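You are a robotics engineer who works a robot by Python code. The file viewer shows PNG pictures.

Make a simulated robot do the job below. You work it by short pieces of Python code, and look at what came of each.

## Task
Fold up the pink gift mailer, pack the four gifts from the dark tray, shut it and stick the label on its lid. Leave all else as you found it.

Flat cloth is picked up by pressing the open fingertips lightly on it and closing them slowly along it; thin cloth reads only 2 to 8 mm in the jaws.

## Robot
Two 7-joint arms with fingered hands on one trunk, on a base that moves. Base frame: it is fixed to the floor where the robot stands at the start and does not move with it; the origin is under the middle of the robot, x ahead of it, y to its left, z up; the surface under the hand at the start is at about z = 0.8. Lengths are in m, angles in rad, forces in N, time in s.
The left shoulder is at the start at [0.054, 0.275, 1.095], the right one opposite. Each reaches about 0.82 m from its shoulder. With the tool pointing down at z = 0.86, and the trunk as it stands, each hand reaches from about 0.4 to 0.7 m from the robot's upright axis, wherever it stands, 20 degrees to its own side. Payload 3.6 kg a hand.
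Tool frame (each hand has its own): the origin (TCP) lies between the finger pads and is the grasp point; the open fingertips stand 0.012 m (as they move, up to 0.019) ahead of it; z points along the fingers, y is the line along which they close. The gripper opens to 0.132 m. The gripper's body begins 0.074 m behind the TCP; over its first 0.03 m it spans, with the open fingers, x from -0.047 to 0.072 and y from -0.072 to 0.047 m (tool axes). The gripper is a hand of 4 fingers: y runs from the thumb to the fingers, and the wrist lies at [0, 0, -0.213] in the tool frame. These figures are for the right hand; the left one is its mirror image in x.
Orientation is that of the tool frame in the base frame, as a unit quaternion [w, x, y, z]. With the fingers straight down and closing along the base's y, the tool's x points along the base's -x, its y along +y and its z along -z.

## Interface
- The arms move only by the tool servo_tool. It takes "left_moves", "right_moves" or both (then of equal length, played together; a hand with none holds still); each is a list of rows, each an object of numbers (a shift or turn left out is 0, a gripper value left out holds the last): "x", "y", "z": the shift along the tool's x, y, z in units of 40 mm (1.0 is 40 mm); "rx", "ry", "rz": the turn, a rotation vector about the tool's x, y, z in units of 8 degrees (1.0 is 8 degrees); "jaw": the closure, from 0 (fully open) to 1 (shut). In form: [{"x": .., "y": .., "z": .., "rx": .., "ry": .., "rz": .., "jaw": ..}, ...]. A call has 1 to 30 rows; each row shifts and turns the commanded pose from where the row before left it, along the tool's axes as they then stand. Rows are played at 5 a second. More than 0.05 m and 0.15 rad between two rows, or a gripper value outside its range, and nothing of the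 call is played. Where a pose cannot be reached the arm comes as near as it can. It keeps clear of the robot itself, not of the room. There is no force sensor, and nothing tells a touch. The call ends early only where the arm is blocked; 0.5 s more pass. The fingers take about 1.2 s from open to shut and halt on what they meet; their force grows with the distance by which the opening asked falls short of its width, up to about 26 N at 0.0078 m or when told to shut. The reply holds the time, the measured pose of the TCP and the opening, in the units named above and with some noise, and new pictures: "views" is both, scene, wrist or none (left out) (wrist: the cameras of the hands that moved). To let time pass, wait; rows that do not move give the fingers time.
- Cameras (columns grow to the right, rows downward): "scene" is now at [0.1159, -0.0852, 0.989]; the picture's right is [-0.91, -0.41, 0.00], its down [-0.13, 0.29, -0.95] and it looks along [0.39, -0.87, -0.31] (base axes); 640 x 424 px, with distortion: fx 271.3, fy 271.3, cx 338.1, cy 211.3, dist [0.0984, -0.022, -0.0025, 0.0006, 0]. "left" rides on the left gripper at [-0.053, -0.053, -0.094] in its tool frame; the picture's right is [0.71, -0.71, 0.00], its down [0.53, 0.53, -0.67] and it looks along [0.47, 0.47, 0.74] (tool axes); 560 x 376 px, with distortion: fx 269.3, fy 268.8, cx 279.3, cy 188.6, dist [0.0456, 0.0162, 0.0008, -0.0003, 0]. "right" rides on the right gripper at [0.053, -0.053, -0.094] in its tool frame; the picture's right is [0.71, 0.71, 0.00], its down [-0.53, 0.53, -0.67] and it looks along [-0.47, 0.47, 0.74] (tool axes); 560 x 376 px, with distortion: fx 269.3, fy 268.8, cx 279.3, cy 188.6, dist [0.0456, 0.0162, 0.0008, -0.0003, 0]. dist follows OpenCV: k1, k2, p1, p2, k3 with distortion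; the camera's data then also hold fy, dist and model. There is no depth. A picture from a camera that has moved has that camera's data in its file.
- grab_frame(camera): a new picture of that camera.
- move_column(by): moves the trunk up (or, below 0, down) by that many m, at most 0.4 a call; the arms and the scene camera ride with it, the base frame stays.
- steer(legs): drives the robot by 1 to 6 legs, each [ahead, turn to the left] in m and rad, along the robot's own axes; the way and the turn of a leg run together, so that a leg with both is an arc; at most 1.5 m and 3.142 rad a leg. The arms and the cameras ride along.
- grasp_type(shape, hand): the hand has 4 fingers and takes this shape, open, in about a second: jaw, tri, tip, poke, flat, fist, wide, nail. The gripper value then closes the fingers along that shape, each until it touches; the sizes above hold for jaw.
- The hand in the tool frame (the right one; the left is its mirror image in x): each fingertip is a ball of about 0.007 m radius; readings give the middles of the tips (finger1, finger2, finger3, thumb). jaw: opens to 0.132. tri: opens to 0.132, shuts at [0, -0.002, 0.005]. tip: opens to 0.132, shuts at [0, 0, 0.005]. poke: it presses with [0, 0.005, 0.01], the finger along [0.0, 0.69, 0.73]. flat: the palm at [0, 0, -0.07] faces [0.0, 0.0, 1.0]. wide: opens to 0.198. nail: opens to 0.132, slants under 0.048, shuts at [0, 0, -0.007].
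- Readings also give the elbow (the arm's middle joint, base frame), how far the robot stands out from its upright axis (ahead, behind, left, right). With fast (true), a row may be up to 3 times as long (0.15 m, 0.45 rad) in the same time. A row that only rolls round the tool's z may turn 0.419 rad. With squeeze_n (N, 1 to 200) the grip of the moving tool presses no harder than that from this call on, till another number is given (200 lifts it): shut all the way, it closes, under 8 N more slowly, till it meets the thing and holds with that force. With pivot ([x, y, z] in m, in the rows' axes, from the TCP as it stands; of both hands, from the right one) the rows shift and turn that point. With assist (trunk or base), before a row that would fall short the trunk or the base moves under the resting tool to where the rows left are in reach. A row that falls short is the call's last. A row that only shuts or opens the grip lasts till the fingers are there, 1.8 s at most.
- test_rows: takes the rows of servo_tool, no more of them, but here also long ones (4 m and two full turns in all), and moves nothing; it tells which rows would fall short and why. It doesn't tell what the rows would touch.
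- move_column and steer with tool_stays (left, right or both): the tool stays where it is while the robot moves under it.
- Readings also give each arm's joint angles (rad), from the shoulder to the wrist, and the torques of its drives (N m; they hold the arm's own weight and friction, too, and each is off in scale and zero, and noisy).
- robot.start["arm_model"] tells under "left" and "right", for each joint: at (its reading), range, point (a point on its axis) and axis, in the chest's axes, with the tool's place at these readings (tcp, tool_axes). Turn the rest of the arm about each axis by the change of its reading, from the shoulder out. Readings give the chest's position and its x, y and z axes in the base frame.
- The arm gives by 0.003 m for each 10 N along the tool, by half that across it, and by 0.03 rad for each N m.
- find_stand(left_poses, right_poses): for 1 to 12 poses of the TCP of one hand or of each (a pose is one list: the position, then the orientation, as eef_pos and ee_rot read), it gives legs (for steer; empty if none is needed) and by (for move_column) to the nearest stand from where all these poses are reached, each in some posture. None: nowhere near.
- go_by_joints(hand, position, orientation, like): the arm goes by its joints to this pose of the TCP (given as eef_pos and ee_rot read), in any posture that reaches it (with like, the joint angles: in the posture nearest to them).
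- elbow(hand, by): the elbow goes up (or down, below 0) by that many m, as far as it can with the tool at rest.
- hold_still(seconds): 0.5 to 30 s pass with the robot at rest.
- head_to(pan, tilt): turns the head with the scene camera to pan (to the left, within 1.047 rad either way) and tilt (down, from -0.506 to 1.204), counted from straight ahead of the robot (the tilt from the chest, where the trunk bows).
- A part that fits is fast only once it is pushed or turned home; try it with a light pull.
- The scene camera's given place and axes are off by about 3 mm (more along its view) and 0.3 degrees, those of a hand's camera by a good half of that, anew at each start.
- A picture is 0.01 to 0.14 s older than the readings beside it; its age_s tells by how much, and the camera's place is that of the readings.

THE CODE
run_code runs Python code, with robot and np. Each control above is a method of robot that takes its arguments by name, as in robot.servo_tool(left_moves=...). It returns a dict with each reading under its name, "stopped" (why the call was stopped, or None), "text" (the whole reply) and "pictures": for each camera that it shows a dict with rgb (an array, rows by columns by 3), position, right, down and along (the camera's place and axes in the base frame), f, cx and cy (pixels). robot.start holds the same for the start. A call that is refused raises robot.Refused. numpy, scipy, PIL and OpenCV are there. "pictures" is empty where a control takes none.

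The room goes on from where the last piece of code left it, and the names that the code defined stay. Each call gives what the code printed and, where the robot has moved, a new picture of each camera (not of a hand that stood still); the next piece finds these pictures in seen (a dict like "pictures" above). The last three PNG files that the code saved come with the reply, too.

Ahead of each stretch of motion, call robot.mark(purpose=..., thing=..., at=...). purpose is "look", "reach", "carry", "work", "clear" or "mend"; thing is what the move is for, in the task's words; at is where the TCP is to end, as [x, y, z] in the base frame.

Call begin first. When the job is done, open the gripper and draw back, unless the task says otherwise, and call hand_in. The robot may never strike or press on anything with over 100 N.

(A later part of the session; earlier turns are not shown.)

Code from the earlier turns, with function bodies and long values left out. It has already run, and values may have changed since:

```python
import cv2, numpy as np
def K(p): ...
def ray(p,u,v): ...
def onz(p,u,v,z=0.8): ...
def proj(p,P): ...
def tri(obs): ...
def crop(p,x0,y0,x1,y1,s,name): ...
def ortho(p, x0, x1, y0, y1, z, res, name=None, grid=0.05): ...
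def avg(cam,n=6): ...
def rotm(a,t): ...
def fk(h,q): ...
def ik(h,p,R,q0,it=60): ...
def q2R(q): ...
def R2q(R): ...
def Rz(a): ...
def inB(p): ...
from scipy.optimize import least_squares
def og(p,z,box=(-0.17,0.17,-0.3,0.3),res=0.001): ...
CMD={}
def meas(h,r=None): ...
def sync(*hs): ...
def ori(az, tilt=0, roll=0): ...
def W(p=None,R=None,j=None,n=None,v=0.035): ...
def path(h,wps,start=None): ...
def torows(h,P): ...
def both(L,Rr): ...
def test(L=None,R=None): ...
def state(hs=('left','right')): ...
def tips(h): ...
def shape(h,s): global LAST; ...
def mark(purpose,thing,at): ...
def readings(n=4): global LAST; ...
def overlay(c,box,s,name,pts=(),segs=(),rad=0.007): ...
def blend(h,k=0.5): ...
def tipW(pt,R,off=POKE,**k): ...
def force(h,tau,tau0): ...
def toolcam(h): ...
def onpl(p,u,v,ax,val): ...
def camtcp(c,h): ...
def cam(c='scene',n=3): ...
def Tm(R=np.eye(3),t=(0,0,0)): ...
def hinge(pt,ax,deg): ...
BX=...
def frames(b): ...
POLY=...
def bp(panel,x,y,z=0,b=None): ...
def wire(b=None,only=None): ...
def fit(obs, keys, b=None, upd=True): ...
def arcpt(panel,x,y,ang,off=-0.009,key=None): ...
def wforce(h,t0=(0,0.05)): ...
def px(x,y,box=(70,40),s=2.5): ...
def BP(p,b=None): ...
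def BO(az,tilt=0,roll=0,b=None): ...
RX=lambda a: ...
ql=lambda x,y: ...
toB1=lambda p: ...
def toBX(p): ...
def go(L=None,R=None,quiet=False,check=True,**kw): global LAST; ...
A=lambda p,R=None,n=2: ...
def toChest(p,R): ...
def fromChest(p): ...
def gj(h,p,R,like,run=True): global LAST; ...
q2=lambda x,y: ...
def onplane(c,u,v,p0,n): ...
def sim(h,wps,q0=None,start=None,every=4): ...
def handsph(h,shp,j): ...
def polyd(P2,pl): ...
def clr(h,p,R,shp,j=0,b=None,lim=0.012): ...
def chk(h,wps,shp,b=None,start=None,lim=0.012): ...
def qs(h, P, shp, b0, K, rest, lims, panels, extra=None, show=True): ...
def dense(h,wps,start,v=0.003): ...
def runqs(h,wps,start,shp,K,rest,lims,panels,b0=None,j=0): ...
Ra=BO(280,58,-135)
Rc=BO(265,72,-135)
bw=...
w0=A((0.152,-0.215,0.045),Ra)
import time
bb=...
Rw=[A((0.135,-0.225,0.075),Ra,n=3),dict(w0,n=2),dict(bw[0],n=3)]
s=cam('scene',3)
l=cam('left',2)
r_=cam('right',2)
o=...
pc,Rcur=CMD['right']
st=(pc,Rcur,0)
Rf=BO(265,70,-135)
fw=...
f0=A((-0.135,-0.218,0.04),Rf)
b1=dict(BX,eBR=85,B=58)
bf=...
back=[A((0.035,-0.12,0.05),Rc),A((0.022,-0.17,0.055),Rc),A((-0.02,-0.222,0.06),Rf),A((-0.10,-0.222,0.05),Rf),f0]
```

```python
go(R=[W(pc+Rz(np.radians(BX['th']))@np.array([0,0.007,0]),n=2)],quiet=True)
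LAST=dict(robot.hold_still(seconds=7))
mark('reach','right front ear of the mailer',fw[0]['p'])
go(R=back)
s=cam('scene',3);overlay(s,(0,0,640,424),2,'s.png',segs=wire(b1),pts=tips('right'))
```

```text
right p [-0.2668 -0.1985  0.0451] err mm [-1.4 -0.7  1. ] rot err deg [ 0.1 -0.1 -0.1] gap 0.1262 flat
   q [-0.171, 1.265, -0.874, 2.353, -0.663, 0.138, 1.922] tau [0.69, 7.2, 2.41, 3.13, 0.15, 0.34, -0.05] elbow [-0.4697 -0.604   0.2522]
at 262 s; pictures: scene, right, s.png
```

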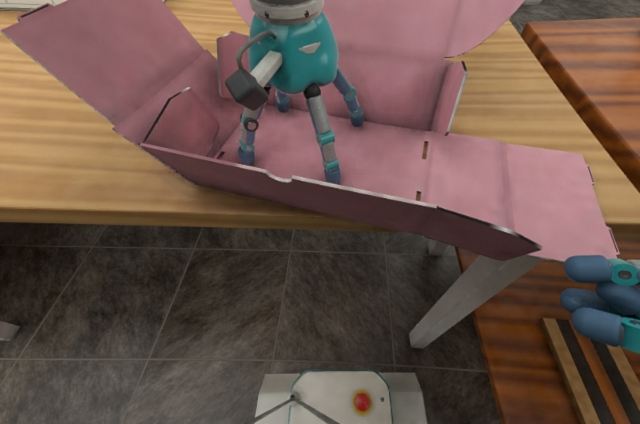

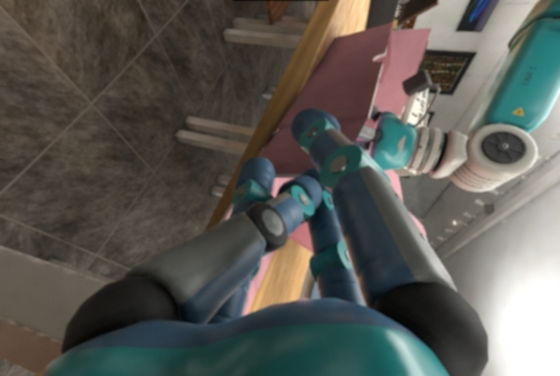

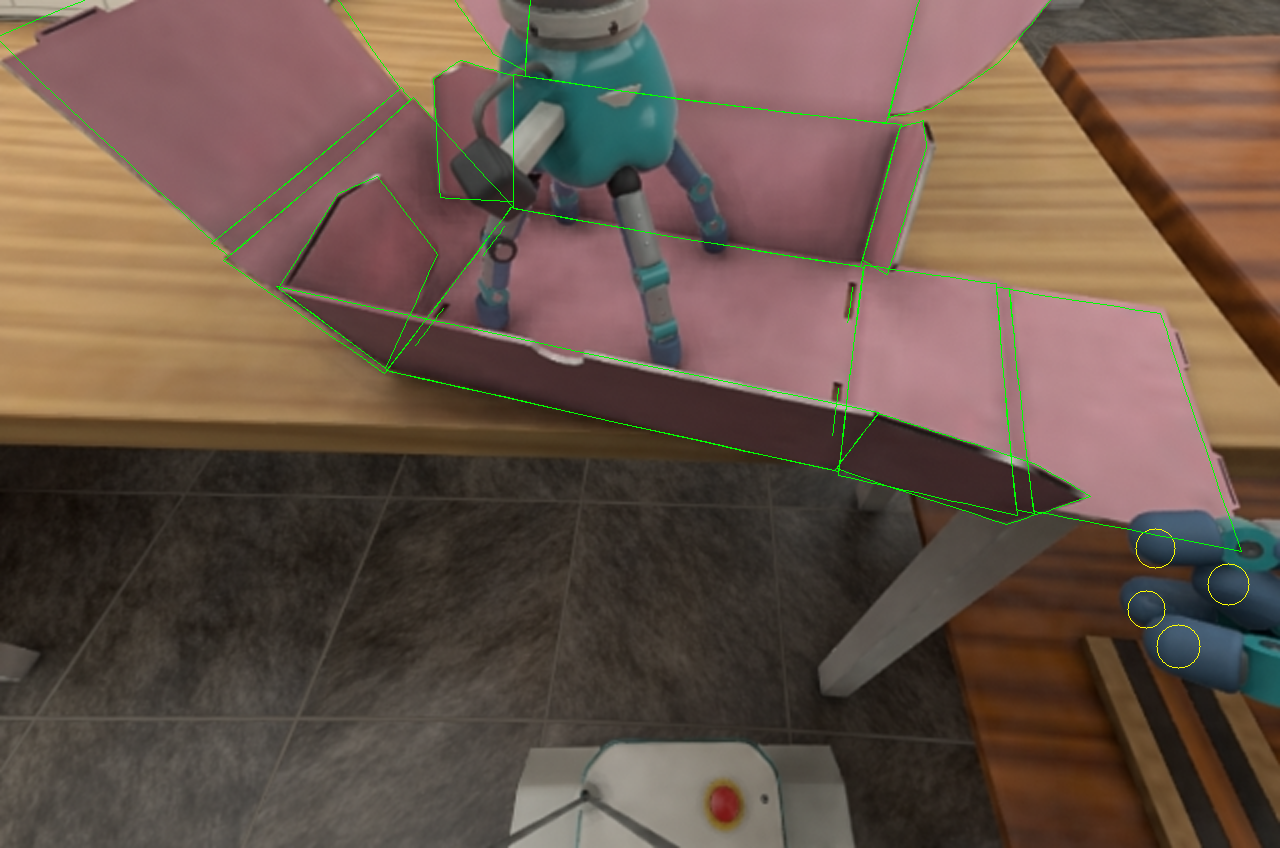

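```python
BX.update(eBR=83,B=57.5)
mark('work','right front ear of the mailer',fw[-1]['p'])
go(R=[A((-0.138,-0.175,0.032),Rf)]+fw[1:])
s=cam('scene',3);overlay(s,(0,0,640,424),2,'s.png',segs=wire(bf,['base','F','eFR']),pts=tips('right'))
```

```text
right p [-0.1359 -0.0886  0.0352] err mm [ 1.1 -1.  -0.9] rot err deg [ 0.1 -0.2  0. ] gap 0.0002 flat
   q [0.641, 0.953, -1.41, 2.089, -0.597, -0.155, 2.201] tau [7.51, 4.26, 3.95, 2.61, -0.05, 0.25, 0.01] elbow [-0.274  -0.5344  0.2203]
at 266 s; pictures: scene, right, s.png
```

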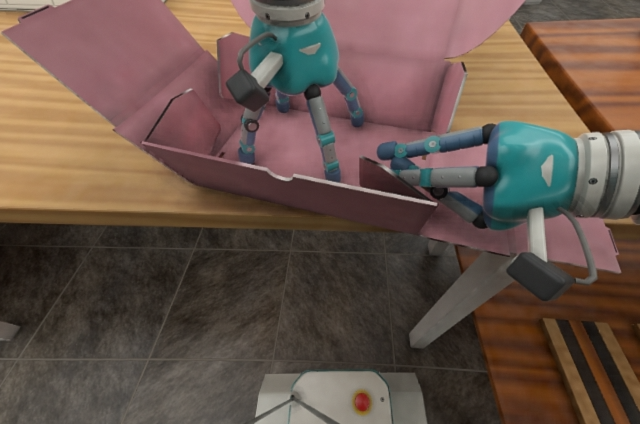

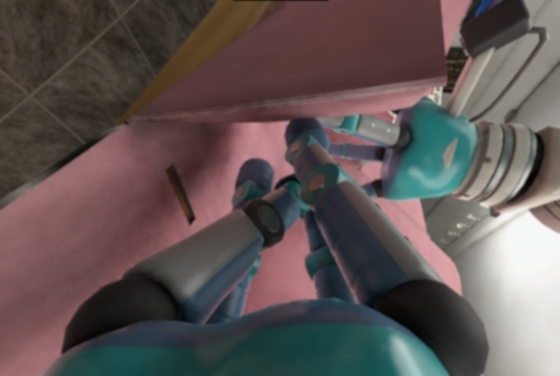

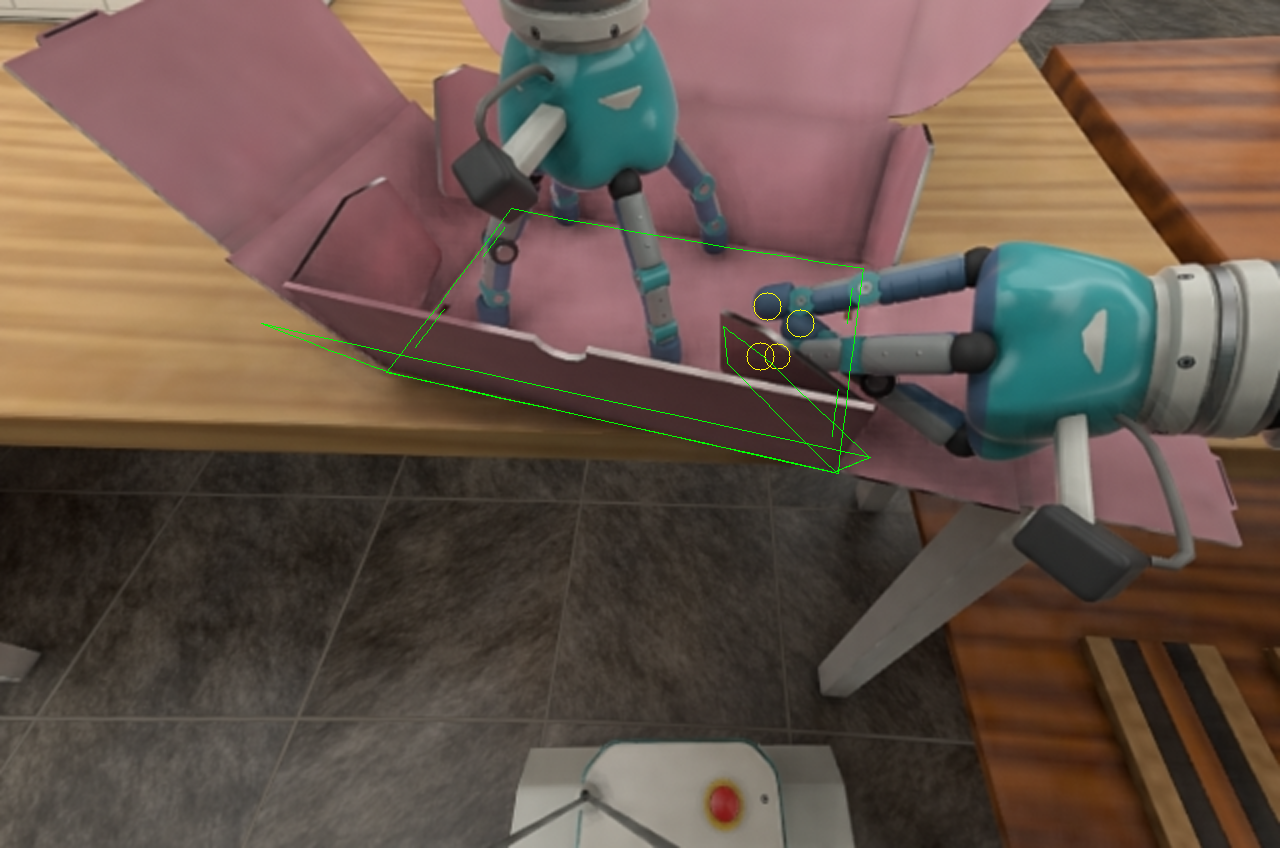

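```python
r_=cam('right',2)
o=[(s,*q2(286,286),'F',-0.157,0.121),(s,*q2(873,407),'F',-0.157,-0.121),(s,*q2(724,314),'eFR',-0.14,-0.196),(s,*q2(752,321),'eFR',-0.153,-0.173),(r_,445,82,'F',-0.157,-0.121),(r_,128,122,'F',-0.079,-0.121)]
BX.update(eFR=145);fit(o,['F','eFR'])
print(LAST['right_fingertips'])
overlay(s,(300,100,500,260),5,'s.png',segs=wire(BX,['F','eFR']),pts=tips('right'))
```

```text
{'F': 73.2, 'eFR': 148.3} res [-5.   2.6  2.2  5.3  0.3  0.4  7.6  6.1 15.   0.9  5.3  3.8]
[[0.0142, -0.0004, 0.0115], [0.0003, 0.0242, 0.0138], [-0.0129, 0.0002, 0.0121], [-0.0004, 0.0155, -0.0027]]
at 266 s; pictures: s.png
```

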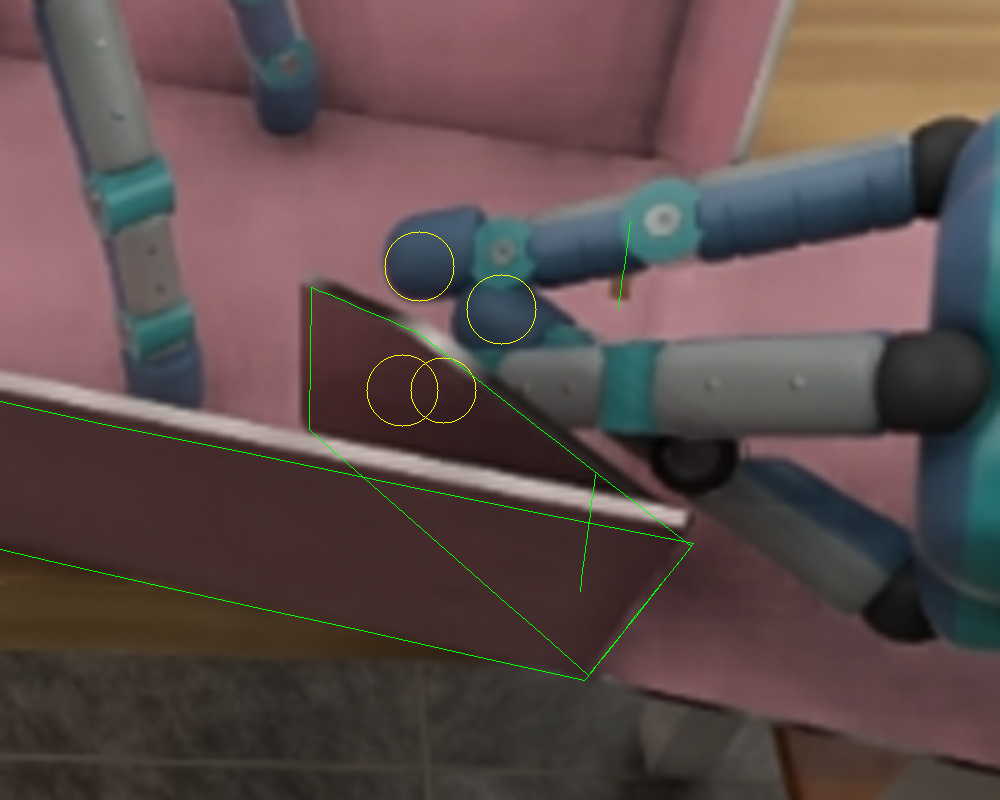

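```python
def RBX(): return Rz(np.radians(BX['th']))
def fing(j,d):
    d=np.array([d[0],d[1],0.]);K=0.037*d+[0,0,-0.073];t=(0.073-0.066*j)*d+[0,0,0.005];bu=0.0055+0.005*j
    return np.array([K+(t-K)*f+d*bu*4*f*(1-f) for f in np.linspace(0,1,40)])
def Rcc(a,tilt=97): return RBX()@rotm([0,1,0],np.radians(a))@ori(270,tilt,-135)
def cross(pb,a,j,Yp=-0.124):
    R=RBX().T@Rcc(a);out=[]
    for d in [(-1,0),(0,-1)]:
        P=pb+fing(j,d)@R.T;out.append([np.interp(Yp,P[:,1],P[:,0]),np.interp(Yp,P[:,1],P[:,2])])
    return np.array(out)
print(cross(np.array([0,-0.104,0.13]),0,0),cross(np.array([0,-0.104,0.13]),10,0))
def arc(sg,A_,w,u=0.083): 
    a=np.radians(A_);return np.array([sg*(0.079+u*np.cos(a)-w*np.sin(a)),0.002+u*np.sin(a)+w*np.cos(a)])
def csolve(tB,tF=None,a=None,j=None,Y=-0.104):
    def res(v):
        c=cross(np.array([v[0],Y,v[1]]),v[2]*100 if a is None else a,v[3] if j is None else j)
        return np.r_[c[0]-tB,(c[1]-tF) if tF is not None else [v[2],v[3]]]
    v=least_squares(res,[0,0.13,0,0.1]).x;aa=v[2]*100 if a is None else a;jj=v[3] if j is None else j
    pb=np.array([v[0],Y,v[1]]);print(np.round(pb,4),round(aa,1),round(jj,2),np.round(cross(pb,aa,jj),4).tolist())
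    return W(BP(pb),Rcc(aa),j=max(jj,0),n=2)
ph1=[csolve(arc(1,57,0.044)+[0.004,0.016],a=12,j=0)]+[csolve(arc(1,A_,0.044)-[0,0.001],a=12,j=0) for A_ in (57,68,79,89)]
tB=arc(1,90,0.045)
ph2=[csolve(tB,arc(-1,74,0.042)+[0,0.004])]+[csolve(tB,arc(-1,A_,0.042)) for A_ in (74,82,90)]
b2=dict(BX,eFR=87,F=74)
ret=[A((-0.028,-0.12,0.04),Rf),A((-0.015,-0.17,0.06),Rf),W(BP((0.02,-0.19,0.15)),Rcc(12),n=5)]
chk('right',ret,'flat',b=b2,lim=0.008)
st=(ret[-1]['p'],ret[-1]['R'],0)
chk('right',ph1[:1],'jaw',b=b2,start=st,lim=0.01)
sim('right',ret+ph1+ph2,every=3)
test(R=ret+ph1+ph2)
runqs('right',ph1+ph2,st,'jaw',dict(B=0.002,F=0.0025),dict(B=57.5,F=74),dict(B=(20,92),F=(20,92)),['eBR','eFR','B','F','L','dR'],b0=b2)
```

```text
[[ 0.0453  0.0819]
 [-0.0453  0.0819]] [[ 0.0363  0.0748]
 [-0.053   0.0905]]
[ 0.057 -0.104  0.168] 12 0 [[0.0913, 0.1116], [0.0027, 0.1304]]
[ 0.053 -0.104  0.151] 12 0 [[0.0873, 0.0946], [-0.0013, 0.1134]]
[ 0.035  -0.104   0.1509] 12 0 [[0.0693, 0.0944], [-0.0193, 0.1133]]
[ 0.0173 -0.104   0.1473] 12 0 [[0.0516, 0.0909], [-0.037, 0.1097]]
[ 0.0021 -0.104   0.1412] 12 0 [[0.0365, 0.0848], [-0.0522, 0.1036]]
[-0.0072 -0.104   0.1417] 7.4 -0.12 [[0.034, 0.085], [-0.0615, 0.0974]]
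[-0.0093 -0.104   0.1397] 5.0 -0.11 [[0.034, 0.085], [-0.0615, 0.0934]]
[-0.0048 -0.104   0.1318] 3.5 0.15 [[0.034, 0.085], [-0.049, 0.09]]
[-0.0015 -0.104   0.1232] -0.0 0.39 [[0.034, 0.085], [-0.037, 0.085]]
right 0 [-0.035 -0.11   0.04 ] {'eFR': ('f3', -9)}
right 1 [-0.029 -0.131  0.044] {'eFR': ('f3tip', -8)}
right 2 [-0.022 -0.156  0.054] {'eFR': ('f1tip', 6)}
right 1 [ 0.045 -0.133  0.162] {'eBR': ('f3', 4)}
0 [ 0.59  1.02 -1.36  2.11 -0.61 -0.1   2.21] 0.0 elbow [-0.29 -0.55  0.23] wrist [-0.21 -0.3   0.11]
3 [ 0.39  1.22 -1.09  2.15 -0.61  0.14  2.22] 0.0 elbow [-0.35 -0.59  0.26] wrist [-0.21 -0.37  0.14]
6 [ 0.15  1.08 -0.71  2.03 -0.42  0.49  2.14] 0.0 elbow [-0.39 -0.58  0.21] wrist [-0.18 -0.4   0.13]
9 [ 0.21  0.95 -0.65  1.94 -0.32  0.59  2.17] 0.0 elbow [-0.37 -0.55  0.18] wrist [-0.15 -0.38  0.13]
12 [ 0.38  0.83 -0.75  1.85 -0.36  0.5   2.21] 0.0001 elbow [-0.32 -0.52  0.17] wrist [-0.11 -0.33  0.13]
15 [ 0.33  0.83 -0.76  1.9  -0.38  0.48  2.19] 0.0001 elbow [-0.34 -0.52  0.16] wrist [-0.13 -0.32  0.13]
18 [ 0.27  0.83 -0.77  1.96 -0.4   0.44  2.16] 0.0001 elbow [-0.35 -0.52  0.16] wrist [-0.15 -0.32  0.12]
21 [ 0.23  0.82 -0.77  1.99 -0.44  0.44  2.09] 0.0001 elbow [-0.36 -0.52  0.15] wrist [-0.17 -0.31  0.12]
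24 [ 0.22  0.8  -0.76  1.97 -0.46  0.46  2.04] 0.0001 elbow [-0.36 -0.52  0.15] wrist [-0.17 -0.31  0.11]
27 [ 0.22  0.77 -0.74  1.91 -0.49  0.52  1.97] 0.0001 elbow [-0.37 -0.51  0.14] wrist [-0.16 -0.32  0.1 ]
28 rows: every row is in reach
right fingertips at the last pose, as now bent (base frame): [[0.131, -0.794, 0.936], [0.156, -0.809, 0.941], [0.15, -0.804, 0.914], [0.144, -0.819, 0.934]]
[ 0.057 -0.104  0.168] {'B': 58, 'F': 74} {}
[ 0.053 -0.104  0.151] {'B': 59, 'F': 74} {'eBR': ('f3', 0)}
[ 0.035 -0.104  0.151] {'B': 70, 'F': 74} {'eBR': ('f3', 0)}
[ 0.017 -0.104  0.147] {'B': 81, 'F': 74} {'eBR': ('f3', 0)}
[ 0.002 -0.104  0.141] {'B': 90, 'F': 74} {'eFR': ('th', 7), 'eBR': ('f3', -1)}
[-0.007 -0.104  0.142] {'B': 81, 'F': 74} {'eFR': ('th', 5), 'eBR': ('f3', -1)}
[-0.009 -0.104  0.14 ] {'B': 82, 'F': 74} {'eFR': ('th', 1), 'eBR': ('f3', -1)}
[-0.005 -0.104  0.132] {'B': 90, 'F': 83} {'eFR': ('th', 0), 'eBR': ('f3', 0)}
[-0.002 -0.104  0.123] {'B': 90, 'F': 91} {'eFR': ('th', 0), 'eBR': ('f3', 0)}
at 266 s; pictures: scene
```

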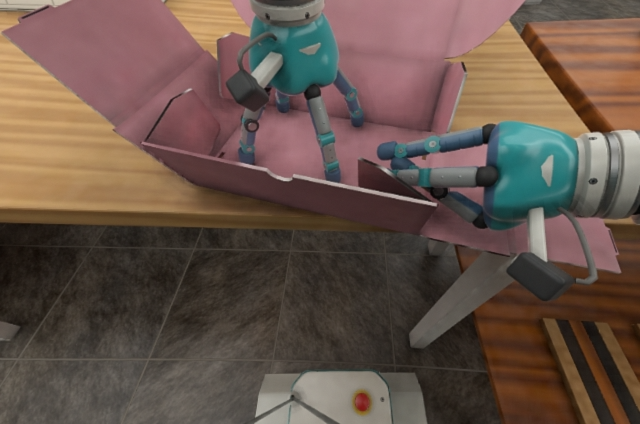

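```python
def rollW(sg,Yl,zl,g,R,X=-0.003,n=1):
    # leading tips at (Yl,zl), half gap g, hand upright
    j=float(np.clip((0.073-g/0.7071)/0.066,0,1));g=(0.073-0.066*j)*0.7071
    return W(BP((X,sg*(Yl+g),zl+0.005)),R,j=j,n=n)
RP=[(0.212,0.118,0.0365),(0.18,0.135,0.0365),(0.15,0.143,0.0365),(0.12,0.143,0.0365),(0.095,0.136,0.0365),(0.075,0.121,0.0365),(0.063,0.097,0.0365),(0.061,0.070,0.036),(0.069,0.048,0.0325),(0.087,0.030,0.0235),(0.103,0.026,0.015)]
Lh=BO(315)
b3=dict(BX,F=90,B=90,L=-2,eFR=87,sL=9,iL=9,oL=52)
lw=[rollW(1,*p,Lh) for p in RP]
st=(lw[0]['p'],Lh,lw[0]['j'])
print(clr('left',st[0],Lh,'jaw',st[2],b3,0.02))
runqs('left',lw[1:],st,'jaw',dict(oL=0.001,sL=0.0012,iL=0.0012),dict(oL=52,sL=9,iL=9),dict(oL=(0,90.5),sL=(-30,140),iL=(-30,140)),['oL','sL','iL'],b0=b3)
pl=CMD['left'][0]
lpre=[W(pl+[0,0,0.02],n=2),W(pl+[-0.005,0.003,0.15],n=4),W(BP((0,0.12,0.19)),Lh,j=0.2),W(BP((-0.003,0.25,0.175)),Lh,j=lw[0]['j']),W(lw[0]['p']+RBX()@[0,0.008,0],Lh,n=3)]
chk('left',lpre,'jaw',b=dict(b2,sL=9,iL=9,oL=52),lim=0.012)
sim('left',lpre+lw,every=5);test(L=lpre+lw)
```

```text
{'iL': ('f1', 1)}
[-0.003  0.216  0.14 ] {'oL': 52, 'sL': 9, 'iL': 9} {}
[-0.003  0.186  0.148] {'oL': 52, 'sL': 9, 'iL': 9} {}
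[-0.003  0.156  0.148] {'oL': 56, 'sL': 11, 'iL': 11} {'iL': ('f3', 0)}
[-0.003  0.131  0.141] {'oL': 52, 'sL': 9, 'iL': 9} {}
[-0.003  0.111  0.126] {'oL': 52, 'sL': 9, 'iL': 9} {}
[-0.003  0.099  0.102] {'oL': 52, 'sL': 9, 'iL': 9} {}
[-0.003  0.097  0.075] {'oL': 52, 'sL': 9, 'iL': 9} {'eFL': ('thtip', 3), 'eBL': ('f3tip', 0)}
[-0.003  0.102  0.053] {'oL': 52, 'sL': 9, 'iL': 9} {'eFL': ('thtip', 4), 'eBL': ('f3tip', 1)}
[-0.003  0.11   0.035] {'oL': 52, 'sL': 9, 'iL': 9} {'eFL': ('thtip', 4), 'eBL': ('f3tip', 0), 'oL': ('f3tip', 0)}
[-0.003  0.118  0.031] {'oL': 49, 'sL': 9, 'iL': 9} {'eFL': ('thtip', 3), 'eBL': ('f3tip', -1), 'oL': ('thtip', 0)}
left 0 [0.022 0.029 0.017] {'base': ('f1tip', 2), 'B': ('f3tip', 0), 'table': ('f1tip', 5)}
left 1 [0.022 0.029 0.027] {'base': ('f1tip', 12), 'B': ('f3tip', 6)}
left 13 [-0.003  0.252  0.158] {'iL': ('f1tip', 10)}
left 14 [-0.003  0.254  0.14 ] {'iL': ('f2', 8)}
left 15 [-0.003  0.256  0.123] {'iL': ('f1', 9)}
0 [ 1.31  0.42 -1.47  1.52 -1.8   1.33 -2.85] 0.0 elbow [-0.13  0.28  0.31] wrist [-0.05  0.01  0.23]
5 [ 1.5   0.54 -1.3   1.69 -1.59  1.53 -2.79] 0.0 elbow [-0.12  0.29  0.38] wrist [-0.05  0.01  0.37]
10 [ 1.24  0.94 -1.01  1.88 -1.63  1.7  -2.96] 0.0228 elbow [-0.17  0.43  0.36] wrist [-0.03  0.18  0.4 ]
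11 [ 1.21  1.04 -1.01  1.91 -1.63  1.66 -2.96] 0.0465 elbow [-0.19  0.45  0.36] wrist [-0.03  0.21  0.39]
12 [ 1.18  1.1  -1.01  1.93 -1.65  1.63 -2.96] 0.0617 elbow [-0.2   0.47  0.37] wrist [-0.04  0.23  0.39]
13 [ 1.44  1.17 -1.41  1.95 -1.6   1.4  -2.96] 0.0535 elbow [-0.2   0.46  0.42] wrist [-0.04  0.23  0.37]
14 [ 1.4   1.15 -1.41  1.94 -1.64  1.37 -2.96] 0.0551 elbow [-0.2   0.46  0.41] wrist [-0.04  0.23  0.35]
15 [ 1.51  1.16 -1.6   1.93 -1.64  1.24 -2.96] 0.0595 elbow [-0.2   0.46  0.43] wrist [-0.04  0.24  0.34]
16 [ 1.51  1.15 -1.6   1.93 -1.62  1.25 -2.96] 0.0571 elbow [-0.2   0.46  0.43] wrist [-0.04  0.23  0.34]
17 [ 1.51  1.11 -1.57  1.92 -1.59  1.28 -2.96] 0.0381 elbow [-0.19  0.45  0.43] wrist [-0.04  0.21  0.35]
18 [ 1.34  1.07 -1.3   1.91 -1.63  1.44 -2.96] 0.0387 elbow [-0.19  0.45  0.39] wrist [-0.04  0.2   0.36]
19 [ 1.32  0.97 -1.22  1.88 -1.63  1.52 -2.96] 0.0193 elbow [-0.17  0.43  0.38] wrist [-0.03  0.17  0.36]
20 [ 1.34  0.88 -1.23  1.86 -1.62  1.54 -2.95] 0.0 elbow [-0.16  0.4   0.37] wrist [-0.04  0.14  0.36]
25 [ 1.24  0.67 -1.36  1.77 -1.81  1.42 -2.85] 0.0 elbow [-0.14  0.36  0.32] wrist [-0.05  0.09  0.27]
27 [ 1.2   0.69 -1.38  1.74 -1.84  1.38 -2.89] 0.0001 elbow [-0.15  0.37  0.31] wrist [-0.05  0.1   0.24]
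28 rows: left hand would fall short: row 12, 13, 15 (row 12: joint 7 at its end (1 is at the shoulder); short by 0.031 m and 0.017 rad; another posture of the arm reaches the last pose; with assist the robot looks for a place from which the rows are in reach)
left fingertips at the last pose, as now bent (base frame): [[0.177, -0.638, 0.825], [0.266, -0.691, 0.825], [0.319, -0.602, 0.825], [0.23, -0.549, 0.825]]
at 266 s; pictures: scene
```

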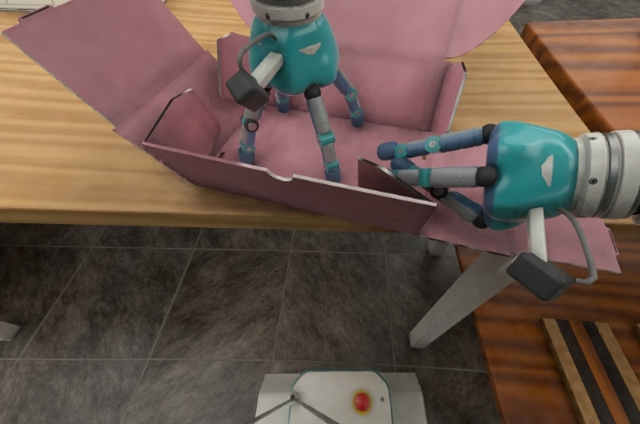

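```python
Lr=BO(45)
lw=[rollW(1,*p,Lr) for p in RP]
st=(lw[0]['p']+RBX()@[0,0.005,0],Lr,lw[0]['j'])
P=dense('left',lw[:3],st)
Kk=dict(oL=0.001,sL=0.0012,iL=0.0012);rest=dict(oL=52,sL=9,iL=9);lims=dict(oL=(0,90.5),sL=(-30,140),iL=(-30,140))
out=qs('left',P,'jaw',b3,Kk,rest,lims,['oL','sL','iL'])
for (p,R,j),b in list(zip(P,out))[:16]: print(np.round(toBX(p),3),{k:round(b[k],1) for k in Kk},np.round(toBX(bp('iL',0,0.285,0,b)),3),clr('left',p,R,'jaw',j,b,0.005))
```

```text
[-0.003  0.251  0.123] {'oL': 52.0, 'sL': 9.0, 'iL': 9.0} [0.    0.201 0.142] {'iL': ('f1', 4)}
[-0.003  0.248  0.123] {'oL': 52.0, 'sL': 9.0, 'iL': 9.0} [0.    0.201 0.142] {'iL': ('th', 1)}
[-0.003  0.246  0.124] {'oL': 51.9, 'sL': 9.6, 'iL': 9.6} [0.    0.199 0.142] {'iL': ('f1', 0)}
[-0.003  0.244  0.126] {'oL': 51.9, 'sL': 10.5, 'iL': 10.5} [-0.     0.197  0.143] {'iL': ('th', 0)}
[-0.003  0.241  0.127] {'oL': 52.3, 'sL': 11.1, 'iL': 11.1} [0.    0.195 0.144] {'iL': ('f1', 0)}
[-0.003  0.239  0.128] {'oL': 53.1, 'sL': 11.3, 'iL': 11.2} [-0.     0.192  0.145] {'iL': ('f1', 0)}
[-0.003  0.236  0.13 ] {'oL': 54.7, 'sL': 10.7, 'iL': 10.6} [0.    0.19  0.147] {'iL': ('f1', 0)}
[-0.003  0.234  0.131] {'oL': 55.1, 'sL': 11.2, 'iL': 11.0} [0.    0.187 0.148] {'iL': ('th', 0)}
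[-0.003  0.231  0.132] {'oL': 55.2, 'sL': 11.9, 'iL': 11.7} [0.    0.185 0.148] {'iL': ('th', 0)}
[-0.003  0.229  0.133] {'oL': 56.4, 'sL': 11.7, 'iL': 11.5} [-0.     0.183  0.149] {'iL': ('f1', 0)}
[-0.003  0.226  0.135] {'oL': 56.6, 'sL': 12.5, 'iL': 12.3} [-0.    0.18  0.15] {'iL': ('f1', 0)}
[-0.003  0.224  0.136] {'oL': 57.1, 'sL': 13.0, 'iL': 12.7} [0.    0.177 0.15 ] {'iL': ('f1', 0)}
[-0.003  0.221  0.137] {'oL': 57.2, 'sL': 13.7, 'iL': 13.7} [-0.     0.175  0.151] {'iL': ('f1', 0)}
[-0.003  0.219  0.139] {'oL': 52.0, 'sL': 9.0, 'iL': 9.0} [0.    0.201 0.142] {}
[-0.003  0.216  0.14 ] {'oL': 52.0, 'sL': 9.0, 'iL': 9.0} [0.    0.201 0.142] {}
[-0.003  0.214  0.141] {'oL': 52.0, 'sL': 9.0, 'iL': 9.0} [0.    0.201 0.142] {}
at 266 s; pictures: none, as the robot has not moved
```

```python
def qs(h,P,shp,b0,K,rest,lims,panels,extra=None,ms=2.5):
    b=dict(b0);keys=list(K);out=[]
    for i,(p,R,j) in enumerate(P):
        N,S,r=handsph(h,shp,j);S=p+S@R.T;m=np.array([n not in('body',) for n in N]);S=S[m];r=r[m]
        def res(v):
            b1=dict(b);b1.update(zip(keys,v));T=frames(b1);pen=[]
            for k in panels:
                Q=(S-T[k][:3,3])@T[k][:3,:3];D=np.hypot(polyd(Q[:,:2],POLY[k]),Q[:,2])-r-0.0012;pen.append(np.minimum(D,0)*60)
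            e=[np.sqrt(K[k]*np.pi/180)*(b1[k]-rest[k]) for k in keys]
            return np.r_[np.concatenate(pen),e,extra(b1) if extra else []]
        for rep in range(2):
            lo=np.array([max(lims[k][0],b[k]-ms) for k in keys]);hi=np.array([min(lims[k][1],b[k]+ms) for k in keys])
            v0=np.clip([b[k] for k in keys],lo+1e-6,hi-1e-6)
            o=least_squares(res,v0,bounds=(lo,hi),diff_step=1e-4,max_nfev=15);b.update(zip(keys,map(float,o.x)))
        out.append(dict(b))
    return out
RP=[(0.212,0.112,0.0365),(0.18,0.125,0.0365),(0.15,0.134,0.0365),(0.12,0.137,0.0365),(0.095,0.132,0.0365),(0.075,0.119,0.0365),(0.063,0.097,0.0365),(0.061,0.070,0.036),(0.069,0.048,0.0325),(0.087,0.030,0.0235),(0.103,0.026,0.015)]
lw=[rollW(1,*p,Lr) for p in RP];st=(lw[0]['p']+RBX()@[0,0.005,0],Lr,lw[0]['j'])
t=time.time();b=dict(b3)
for w in lw:
    P=dense('left',[w],st);b=qs('left',P,'jaw',b,Kk,rest,lims,['oL','sL','iL'])[-1];st=P[-1]
    print(np.round(toBX(st[0]),3),round(st[2],2),{k:round(b[k]) for k in Kk},'tip',np.round(toBX(bp('iL',0,0.285,0,b)),3),clr('left',st[0],st[1],'jaw',st[2],b,0.005))
print(time.time()-t)
```

```text
[-0.003  0.248  0.117] 0.32 {'oL': 52, 'sL': 9, 'iL': 9} tip [0.    0.201 0.142] {'iL': ('f1', 1)}
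[-0.003  0.216  0.13 ] 0.32 {'oL': 59, 'sL': 14, 'iL': 13} tip [0.    0.17  0.152] {'iL': ('f1', 0)}
[-0.003  0.186  0.139] 0.32 {'oL': 69, 'sL': 16, 'iL': 15} tip [0.    0.137 0.158] {'iL': ('f1tip', 0)}
[-0.003  0.156  0.142] 0.32 {'oL': 79, 'sL': 20, 'iL': 19} tip [-0.     0.102  0.154] {'iL': ('f1tip', 0)}
[-0.003  0.131  0.137] 0.32 {'oL': 86, 'sL': 24, 'iL': 23} tip [-0.     0.074  0.143] {'iL': ('thtip', 0)}
[-0.003  0.111  0.124] 0.32 {'oL': 90, 'sL': 32, 'iL': 29} tip [-0.     0.051  0.123] {'iL': ('f1tip', 0)}
[-0.003  0.099  0.102] 0.32 {'oL': 90, 'sL': 44, 'iL': 41} tip [-0.     0.041  0.09 ] {'iL': ('f1tip', 0)}
[-0.003  0.097  0.075] 0.33 {'oL': 88, 'sL': 58, 'iL': 55} tip [0.    0.047 0.056] {'eFL': ('f3tip', 3), 'eBL': ('f2tip', 0), 'oL': ('f2tip', 0), 'sL': ('f2', 1), 'iL': ('f1tip', 0)}
[-0.003  0.102  0.053] 0.41 {'oL': 87, 'sL': 69, 'iL': 66} tip [-0.     0.063  0.032] {'eFL': ('f3tip', 4), 'eBL': ('f2tip', 1), 'oL': ('f2', 0), 'sL': ('f2', 0), 'iL': ('thtip', 0)}
[-0.003  0.11   0.035] 0.6 {'oL': 84, 'sL': 79, 'iL': 78} tip [0.    0.087 0.014] {'eFL': ('f3tip', 4), 'eBL': ('f2tip', 0), 'oL': ('f3tip', 0), 'sL': ('f2', 0), 'iL': ('f1tip', 0)}
[-0.003  0.118  0.031] 0.78 {'oL': 85, 'sL': 87, 'iL': 86} tip [-0.     0.107  0.005] {'eFL': ('f3tip', 3), 'eBL': ('f2tip', -1), 'oL': ('f2tip', 0), 'iL': ('thtip', 0)}
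4.758208990097046
at 266 s; pictures: none, as the robot has not moved
```

```python
RP=[(0.212,0.112,0.042),(0.18,0.125,0.042),(0.15,0.134,0.042),(0.12,0.137,0.042),(0.095,0.132,0.042),(0.075,0.119,0.042),(0.063,0.097,0.042),(0.061,0.070,0.039),(0.066,0.055,0.033),(0.074,0.042,0.029),(0.087,0.030,0.0225),(0.103,0.026,0.0145)]
lw=[rollW(1,*p,Lr) for p in RP]
lpre=[W(pl+[-0.003,0,0.02],n=2),W(pl+[-0.008,0.003,0.15],n=4),W(BP((0,0.12,0.2)),BO(0),j=0.1),W(BP((-0.003,0.26,0.185)),Lr,j=lw[0]['j']),W(lw[0]['p']+RBX()@[0,0.014,0],Lr,n=3)]
chk('left',lpre,'jaw',b=dict(b2,sL=9,iL=9,oL=52),lim=0.01)
ret=[A((-0.028,-0.12,0.04),Rf),A((-0.015,-0.17,0.06),Rf),W(BP((0.035,-0.19,0.17)),Rcc(12,88),n=6)]
test(L=lpre,R=ret)
LAST=dict(robot.hold_still(seconds=5))
mark('reach','left side flap and right ears of the mailer',lpre[-1]['p'])
go(L=lpre,R=ret)
LAST=dict(robot.elbow(hand='right',by=0.09));print(LAST['stopped'])
shape('right','jaw');state()
s=cam('scene',3);overlay(s,(0,0,640,424),2,'s.png',segs=wire(b2),pts=tips('right'))
```

```text
left 0 [0.02  0.029 0.017] {'base': ('f1tip', 2), 'B': ('f3tip', 1), 'table': ('f1tip', 5)}
left 1 [0.019 0.029 0.027] {'B': ('f3tip', 8)}
21 rows: every row is in reach
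left fingertips at the last pose, as now bent (base frame): [[0.343, -0.562, 0.912], [0.396, -0.473, 0.911], [0.307, -0.421, 0.911], [0.254, -0.509, 0.912]]
right fingertips at the last pose, as now bent (base frame): [[0.121, -0.886, 0.983], [0.147, -0.9, 0.982], [0.135, -0.897, 0.957], [0.134, -0.911, 0.978]]
left p [-0.0081  0.2463  0.1166] err mm [-1.5 -0.8 -0.4] rot err deg [-0.1  0.3 -0.2] gap 0.1022 jaw
   q [1.26, 1.1, -1.283, 1.787, -1.606, 1.419, -1.679] tau [12.94, 7.37, 5.89, -1.04, 0.11, 0.01, -0.03] elbow [-0.1988  0.4609  0.3738]
right p [-0.0892 -0.2042  0.1692] err mm [ 1.   0.6 -0.8] rot err deg [-0.   0.1 -0.1] gap 0.126 flat
   q [0.316, 1.194, -0.738, 2.035, -0.234, 0.538, 2.217] tau [6.3, 8.37, 5.28, 2.16, 0.5, 0.12, 0.0] elbow [-0.3577 -0.5919  0.2547]
None
right jaw None [[0.0711, -0.0007, 0.0058], [-0.0003, 0.0694, 0.0074], [-0.0683, -0.0002, 0.0069], [0.0005, -0.0693, 0.007]]
left p [-0.0083  0.2467  0.1165] err mm [-1.7 -0.5 -0.5] rot err deg [-0.1  0.3 -0.2] gap 0.1022 jaw
   q [1.264, 1.103, -1.279, 1.791, -1.602, 1.424, -1.679] tau [12.92, 6.56, 5.75, -0.83, 0.02, -0.03, -0.02] elbow [-0.199   0.464   0.3731]
right p [-0.0892 -0.2042  0.1692] err mm [ 0.9  0.6 -0.8] rot err deg [-0.   0.1 -0.1] gap 0.1318 jaw
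   q [0.841, 1.374, -1.438, 2.058, 0.559, 0.6, 1.506] tau [8.4, 7.06, 4.66, 1.13, 0.31, 0.57, 0.03] elbow [-0.2996 -0.5971  0.3414]
at 279 s; pictures: scene, right, left, s.png
```

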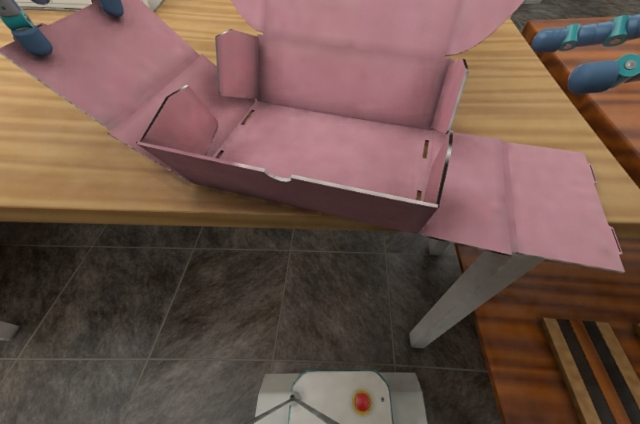

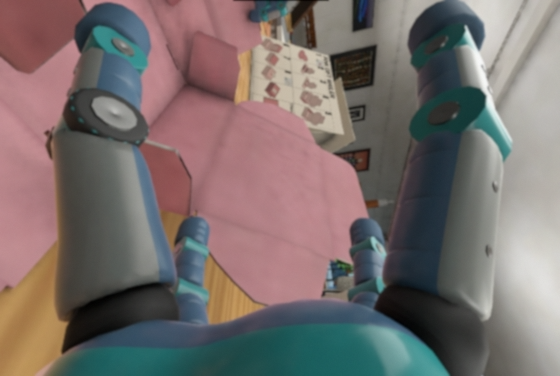

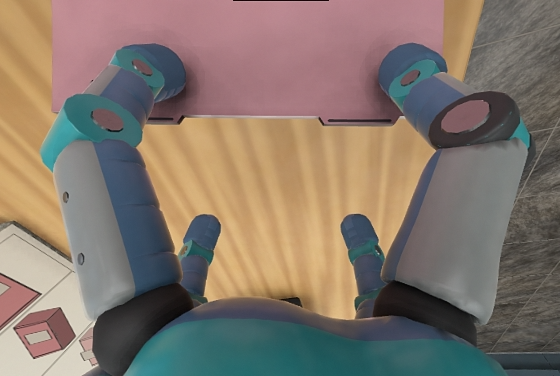

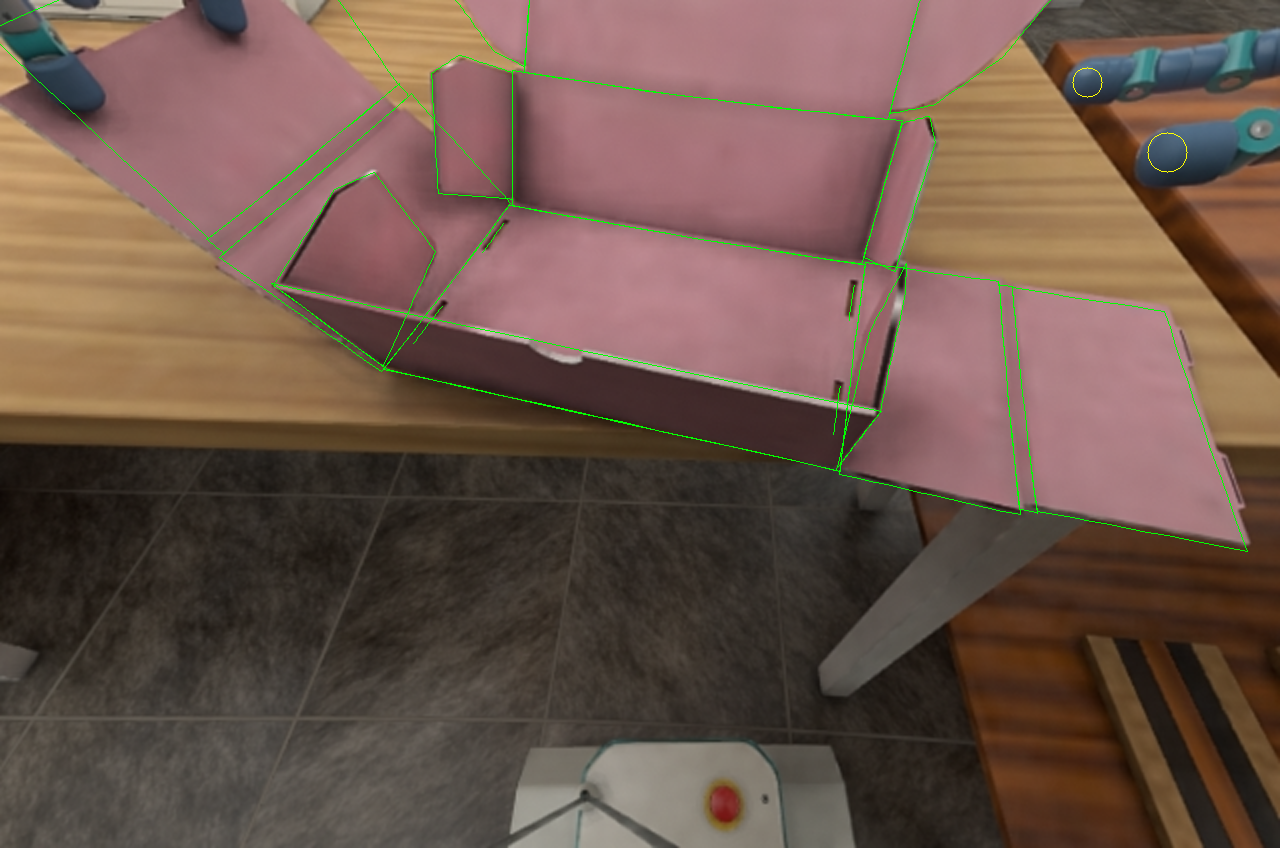

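```python
l=cam('left',2);r_=cam('right',2)
crop(s,400,40,500,250,5,'a.png');crop(s,120,10,280,200,5,'b.png')
o=[(s,*q2(278,286),'F',-0.157,0.121),(s,*q2(876,411),'F',-0.157,-0.121),(s,*q2(463,58),'eBL',0.153,0.173),(s,*q2(432,75),'eBL',0.14,0.196),
(s,*q2(374,172),'eFL',-0.14,0.196),(s,*q2(334,193),'eFL',-0.153,0.173),(s,*q2(400,107),'oL',0.081,0.201),(s,*q2(216,267),'oL',-0.081,0.201),
(s,*q2(855,281),'base',0.058,-0.118),(s,*q2(851,316),'base',0.026,-0.118),(s,*q2(839,382),'base',-0.026,-0.118),(s,*q2(1247,544),'iR',-0.074,-0.285),(s,*q2(1170,308),'iR',0.074,-0.285),
(s,*q2(507,221),'base',0.058,0.118),(s,*q2(485,250),'base',0.026,0.118),(s,*q2(444,302),'base',-0.026,0.118),
(s,*q2(928,117),'eBR',0.153,-0.173),(s,*q2(935,139),'eBR',0.14,-0.196),(s,*q2(903,265),'eFR',-0.14,-0.196),(s,*q2(896,310),'eFR',-0.153,-0.173),(s,*q2(903,121),'B',0.157,-0.121),(s,*q2(514,70),'B',0.157,0.121),
(s,*q2(0,101),'iL',-0.074,0.285),(l,52,113,'iL',0.074,0.285),(r_,177,149,'eBR',0.153,-0.173)]
BX.update(eFR=87)
fit(o,['x','y','th','F','B','eFL','eBL','oL','iL','eFR','eBR'])
overlay(l,(0,0,560,376),2,'l.png',segs=wire(BX,['iL']),pts=tips('left'))
```

```text
{'x': -0.0706, 'y': -0.0129, 'th': -15.6, 'F': 70.8, 'B': 59.9, 'eFL': 91.0, 'eBL': 85.7, 'oL': 40.1, 'iL': -1.4, 'eFR': 88.6, 'eBR': 83.5} res [-3.  -0.2  0.5  2.4 -1.3 -1.4  0.7  0.3  0.3 -2.6  0.1 -3.   2.8  0.6  1.5 -0.1 -0.1  0.7 -0.8  0.8  0.4  0.5 -1.7  1.6 -2.6  0.9 -0.2 -0.4  0.1 -0.6  0.6
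 -0.4  0.4  0.5 -1.1  3.9 -0.5 -2.9  2.6 -9.1  1.  -1.5 -0.1 -1.8 -5.5 -2.1  1.2 -2.2 16.1 27.7]
at 279 s; pictures: a.png, b.png, l.png
```

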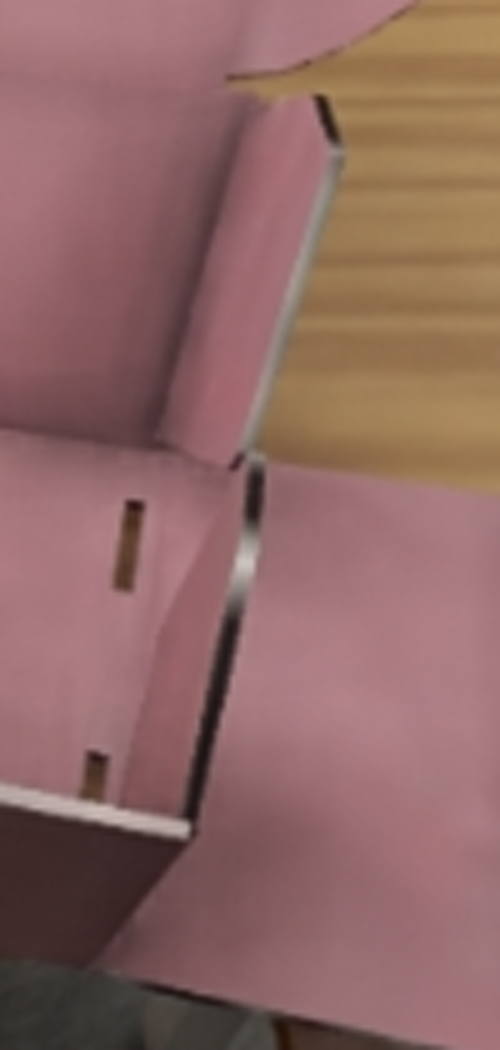

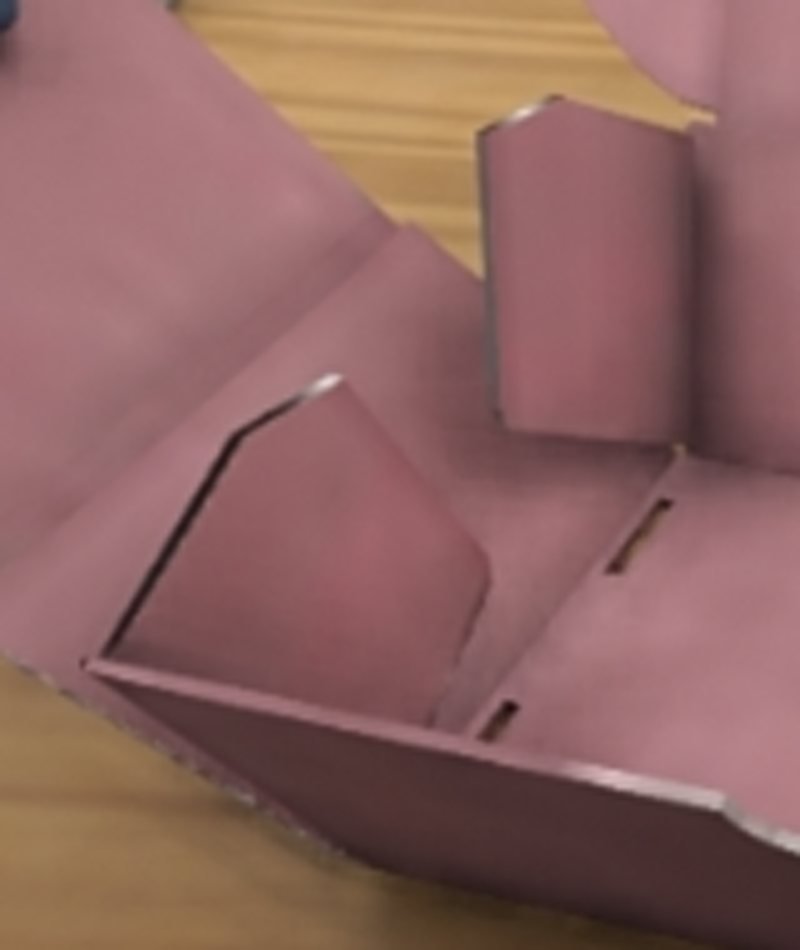

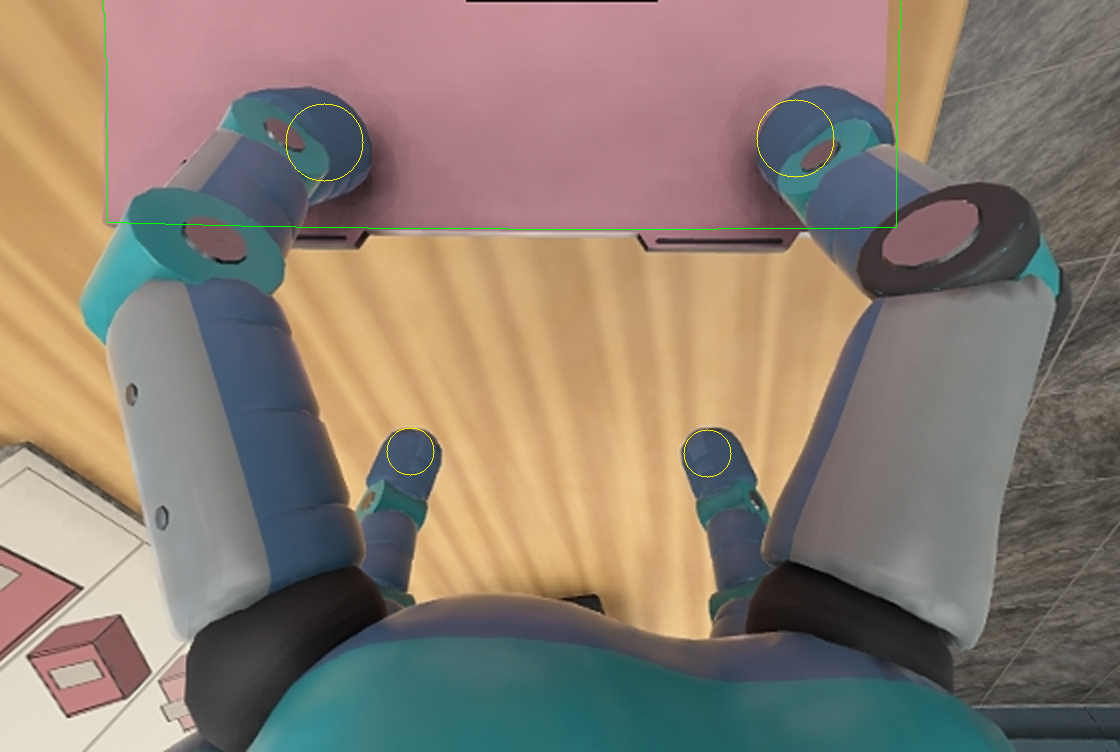

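```python
def Rcc(a,tilt=96): return RBX()@rotm([0,1,0],np.radians(a))@ori(270,tilt,-135)
Lr=BO(45);lw=[rollW(1,*p,Lr) for p in RP]
ph1=[csolve(arc(1,59,0.044)+[0.004,0.018],a=12,j=0)]+[csolve(arc(1,A_,0.044)-[0,0.0015],a=12,j=0) for A_ in (59,69,79,88)]
chk('right',ph1[:1],'jaw',lim=0.012)
Lm=[rollW(1,0.245,0.128,0.042,Lr,n=2),rollW(1,0.252,0.128,0.042,Lr,n=2),rollW(1,0.236,0.112,0.042,Lr,n=3)]
mark('work','back wall of the mailer, by its right ear',ph1[-1]['p'])
go(L=Lm,R=[dict(ph1[0],n=5)]+ph1[1:])
s=cam('scene',3);overlay(s,(0,0,640,424),2,'s.png',segs=wire(dict(BX,B=88),['base','B','eBR','F','eFR','eBL']),pts=tips('right'))
```

```text
[ 0.0534 -0.104   0.1701] 12 0 [[0.088, 0.1138], [-0.0011, 0.1327]]
[ 0.0494 -0.104   0.1506] 12 0 [[0.084, 0.0943], [-0.0051, 0.1132]]
[ 0.0331 -0.104   0.1501] 12 0 [[0.0677, 0.0938], [-0.0214, 0.1127]]
[ 0.0171 -0.104   0.1467] 12 0 [[0.0516, 0.0904], [-0.0374, 0.1093]]
[ 0.0033 -0.104   0.1413] 12 0 [[0.0379, 0.085], [-0.0512, 0.1039]]
left p [0.0007 0.2546 0.1179] err mm [-0.7 -1.   0.9] rot err deg [-0.1  0.3  0.3] gap 0.1044 jaw
   q [1.285, 1.107, -1.302, 1.749, -1.583, 1.412, -1.721] tau [12.99, 6.63, 5.33, -0.98, 0.06, -0.01, -0.04] elbow [-0.1989  0.4588  0.3787]
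right p [-0.0941 -0.1139  0.1408] err mm [ 1.3  0.1 -0.5] rot err deg [-0.  -0.1 -0.2] gap 0.1318 jaw
   q [0.632, 1.033, -1.267, 2.005, 0.67, 0.456, 1.222] tau [8.58, 5.39, 4.27, 2.09, 0.12, 0.7, -0.01] elbow [-0.2821 -0.551   0.2348]
at 282 s; pictures: scene, right, left, s.png
```

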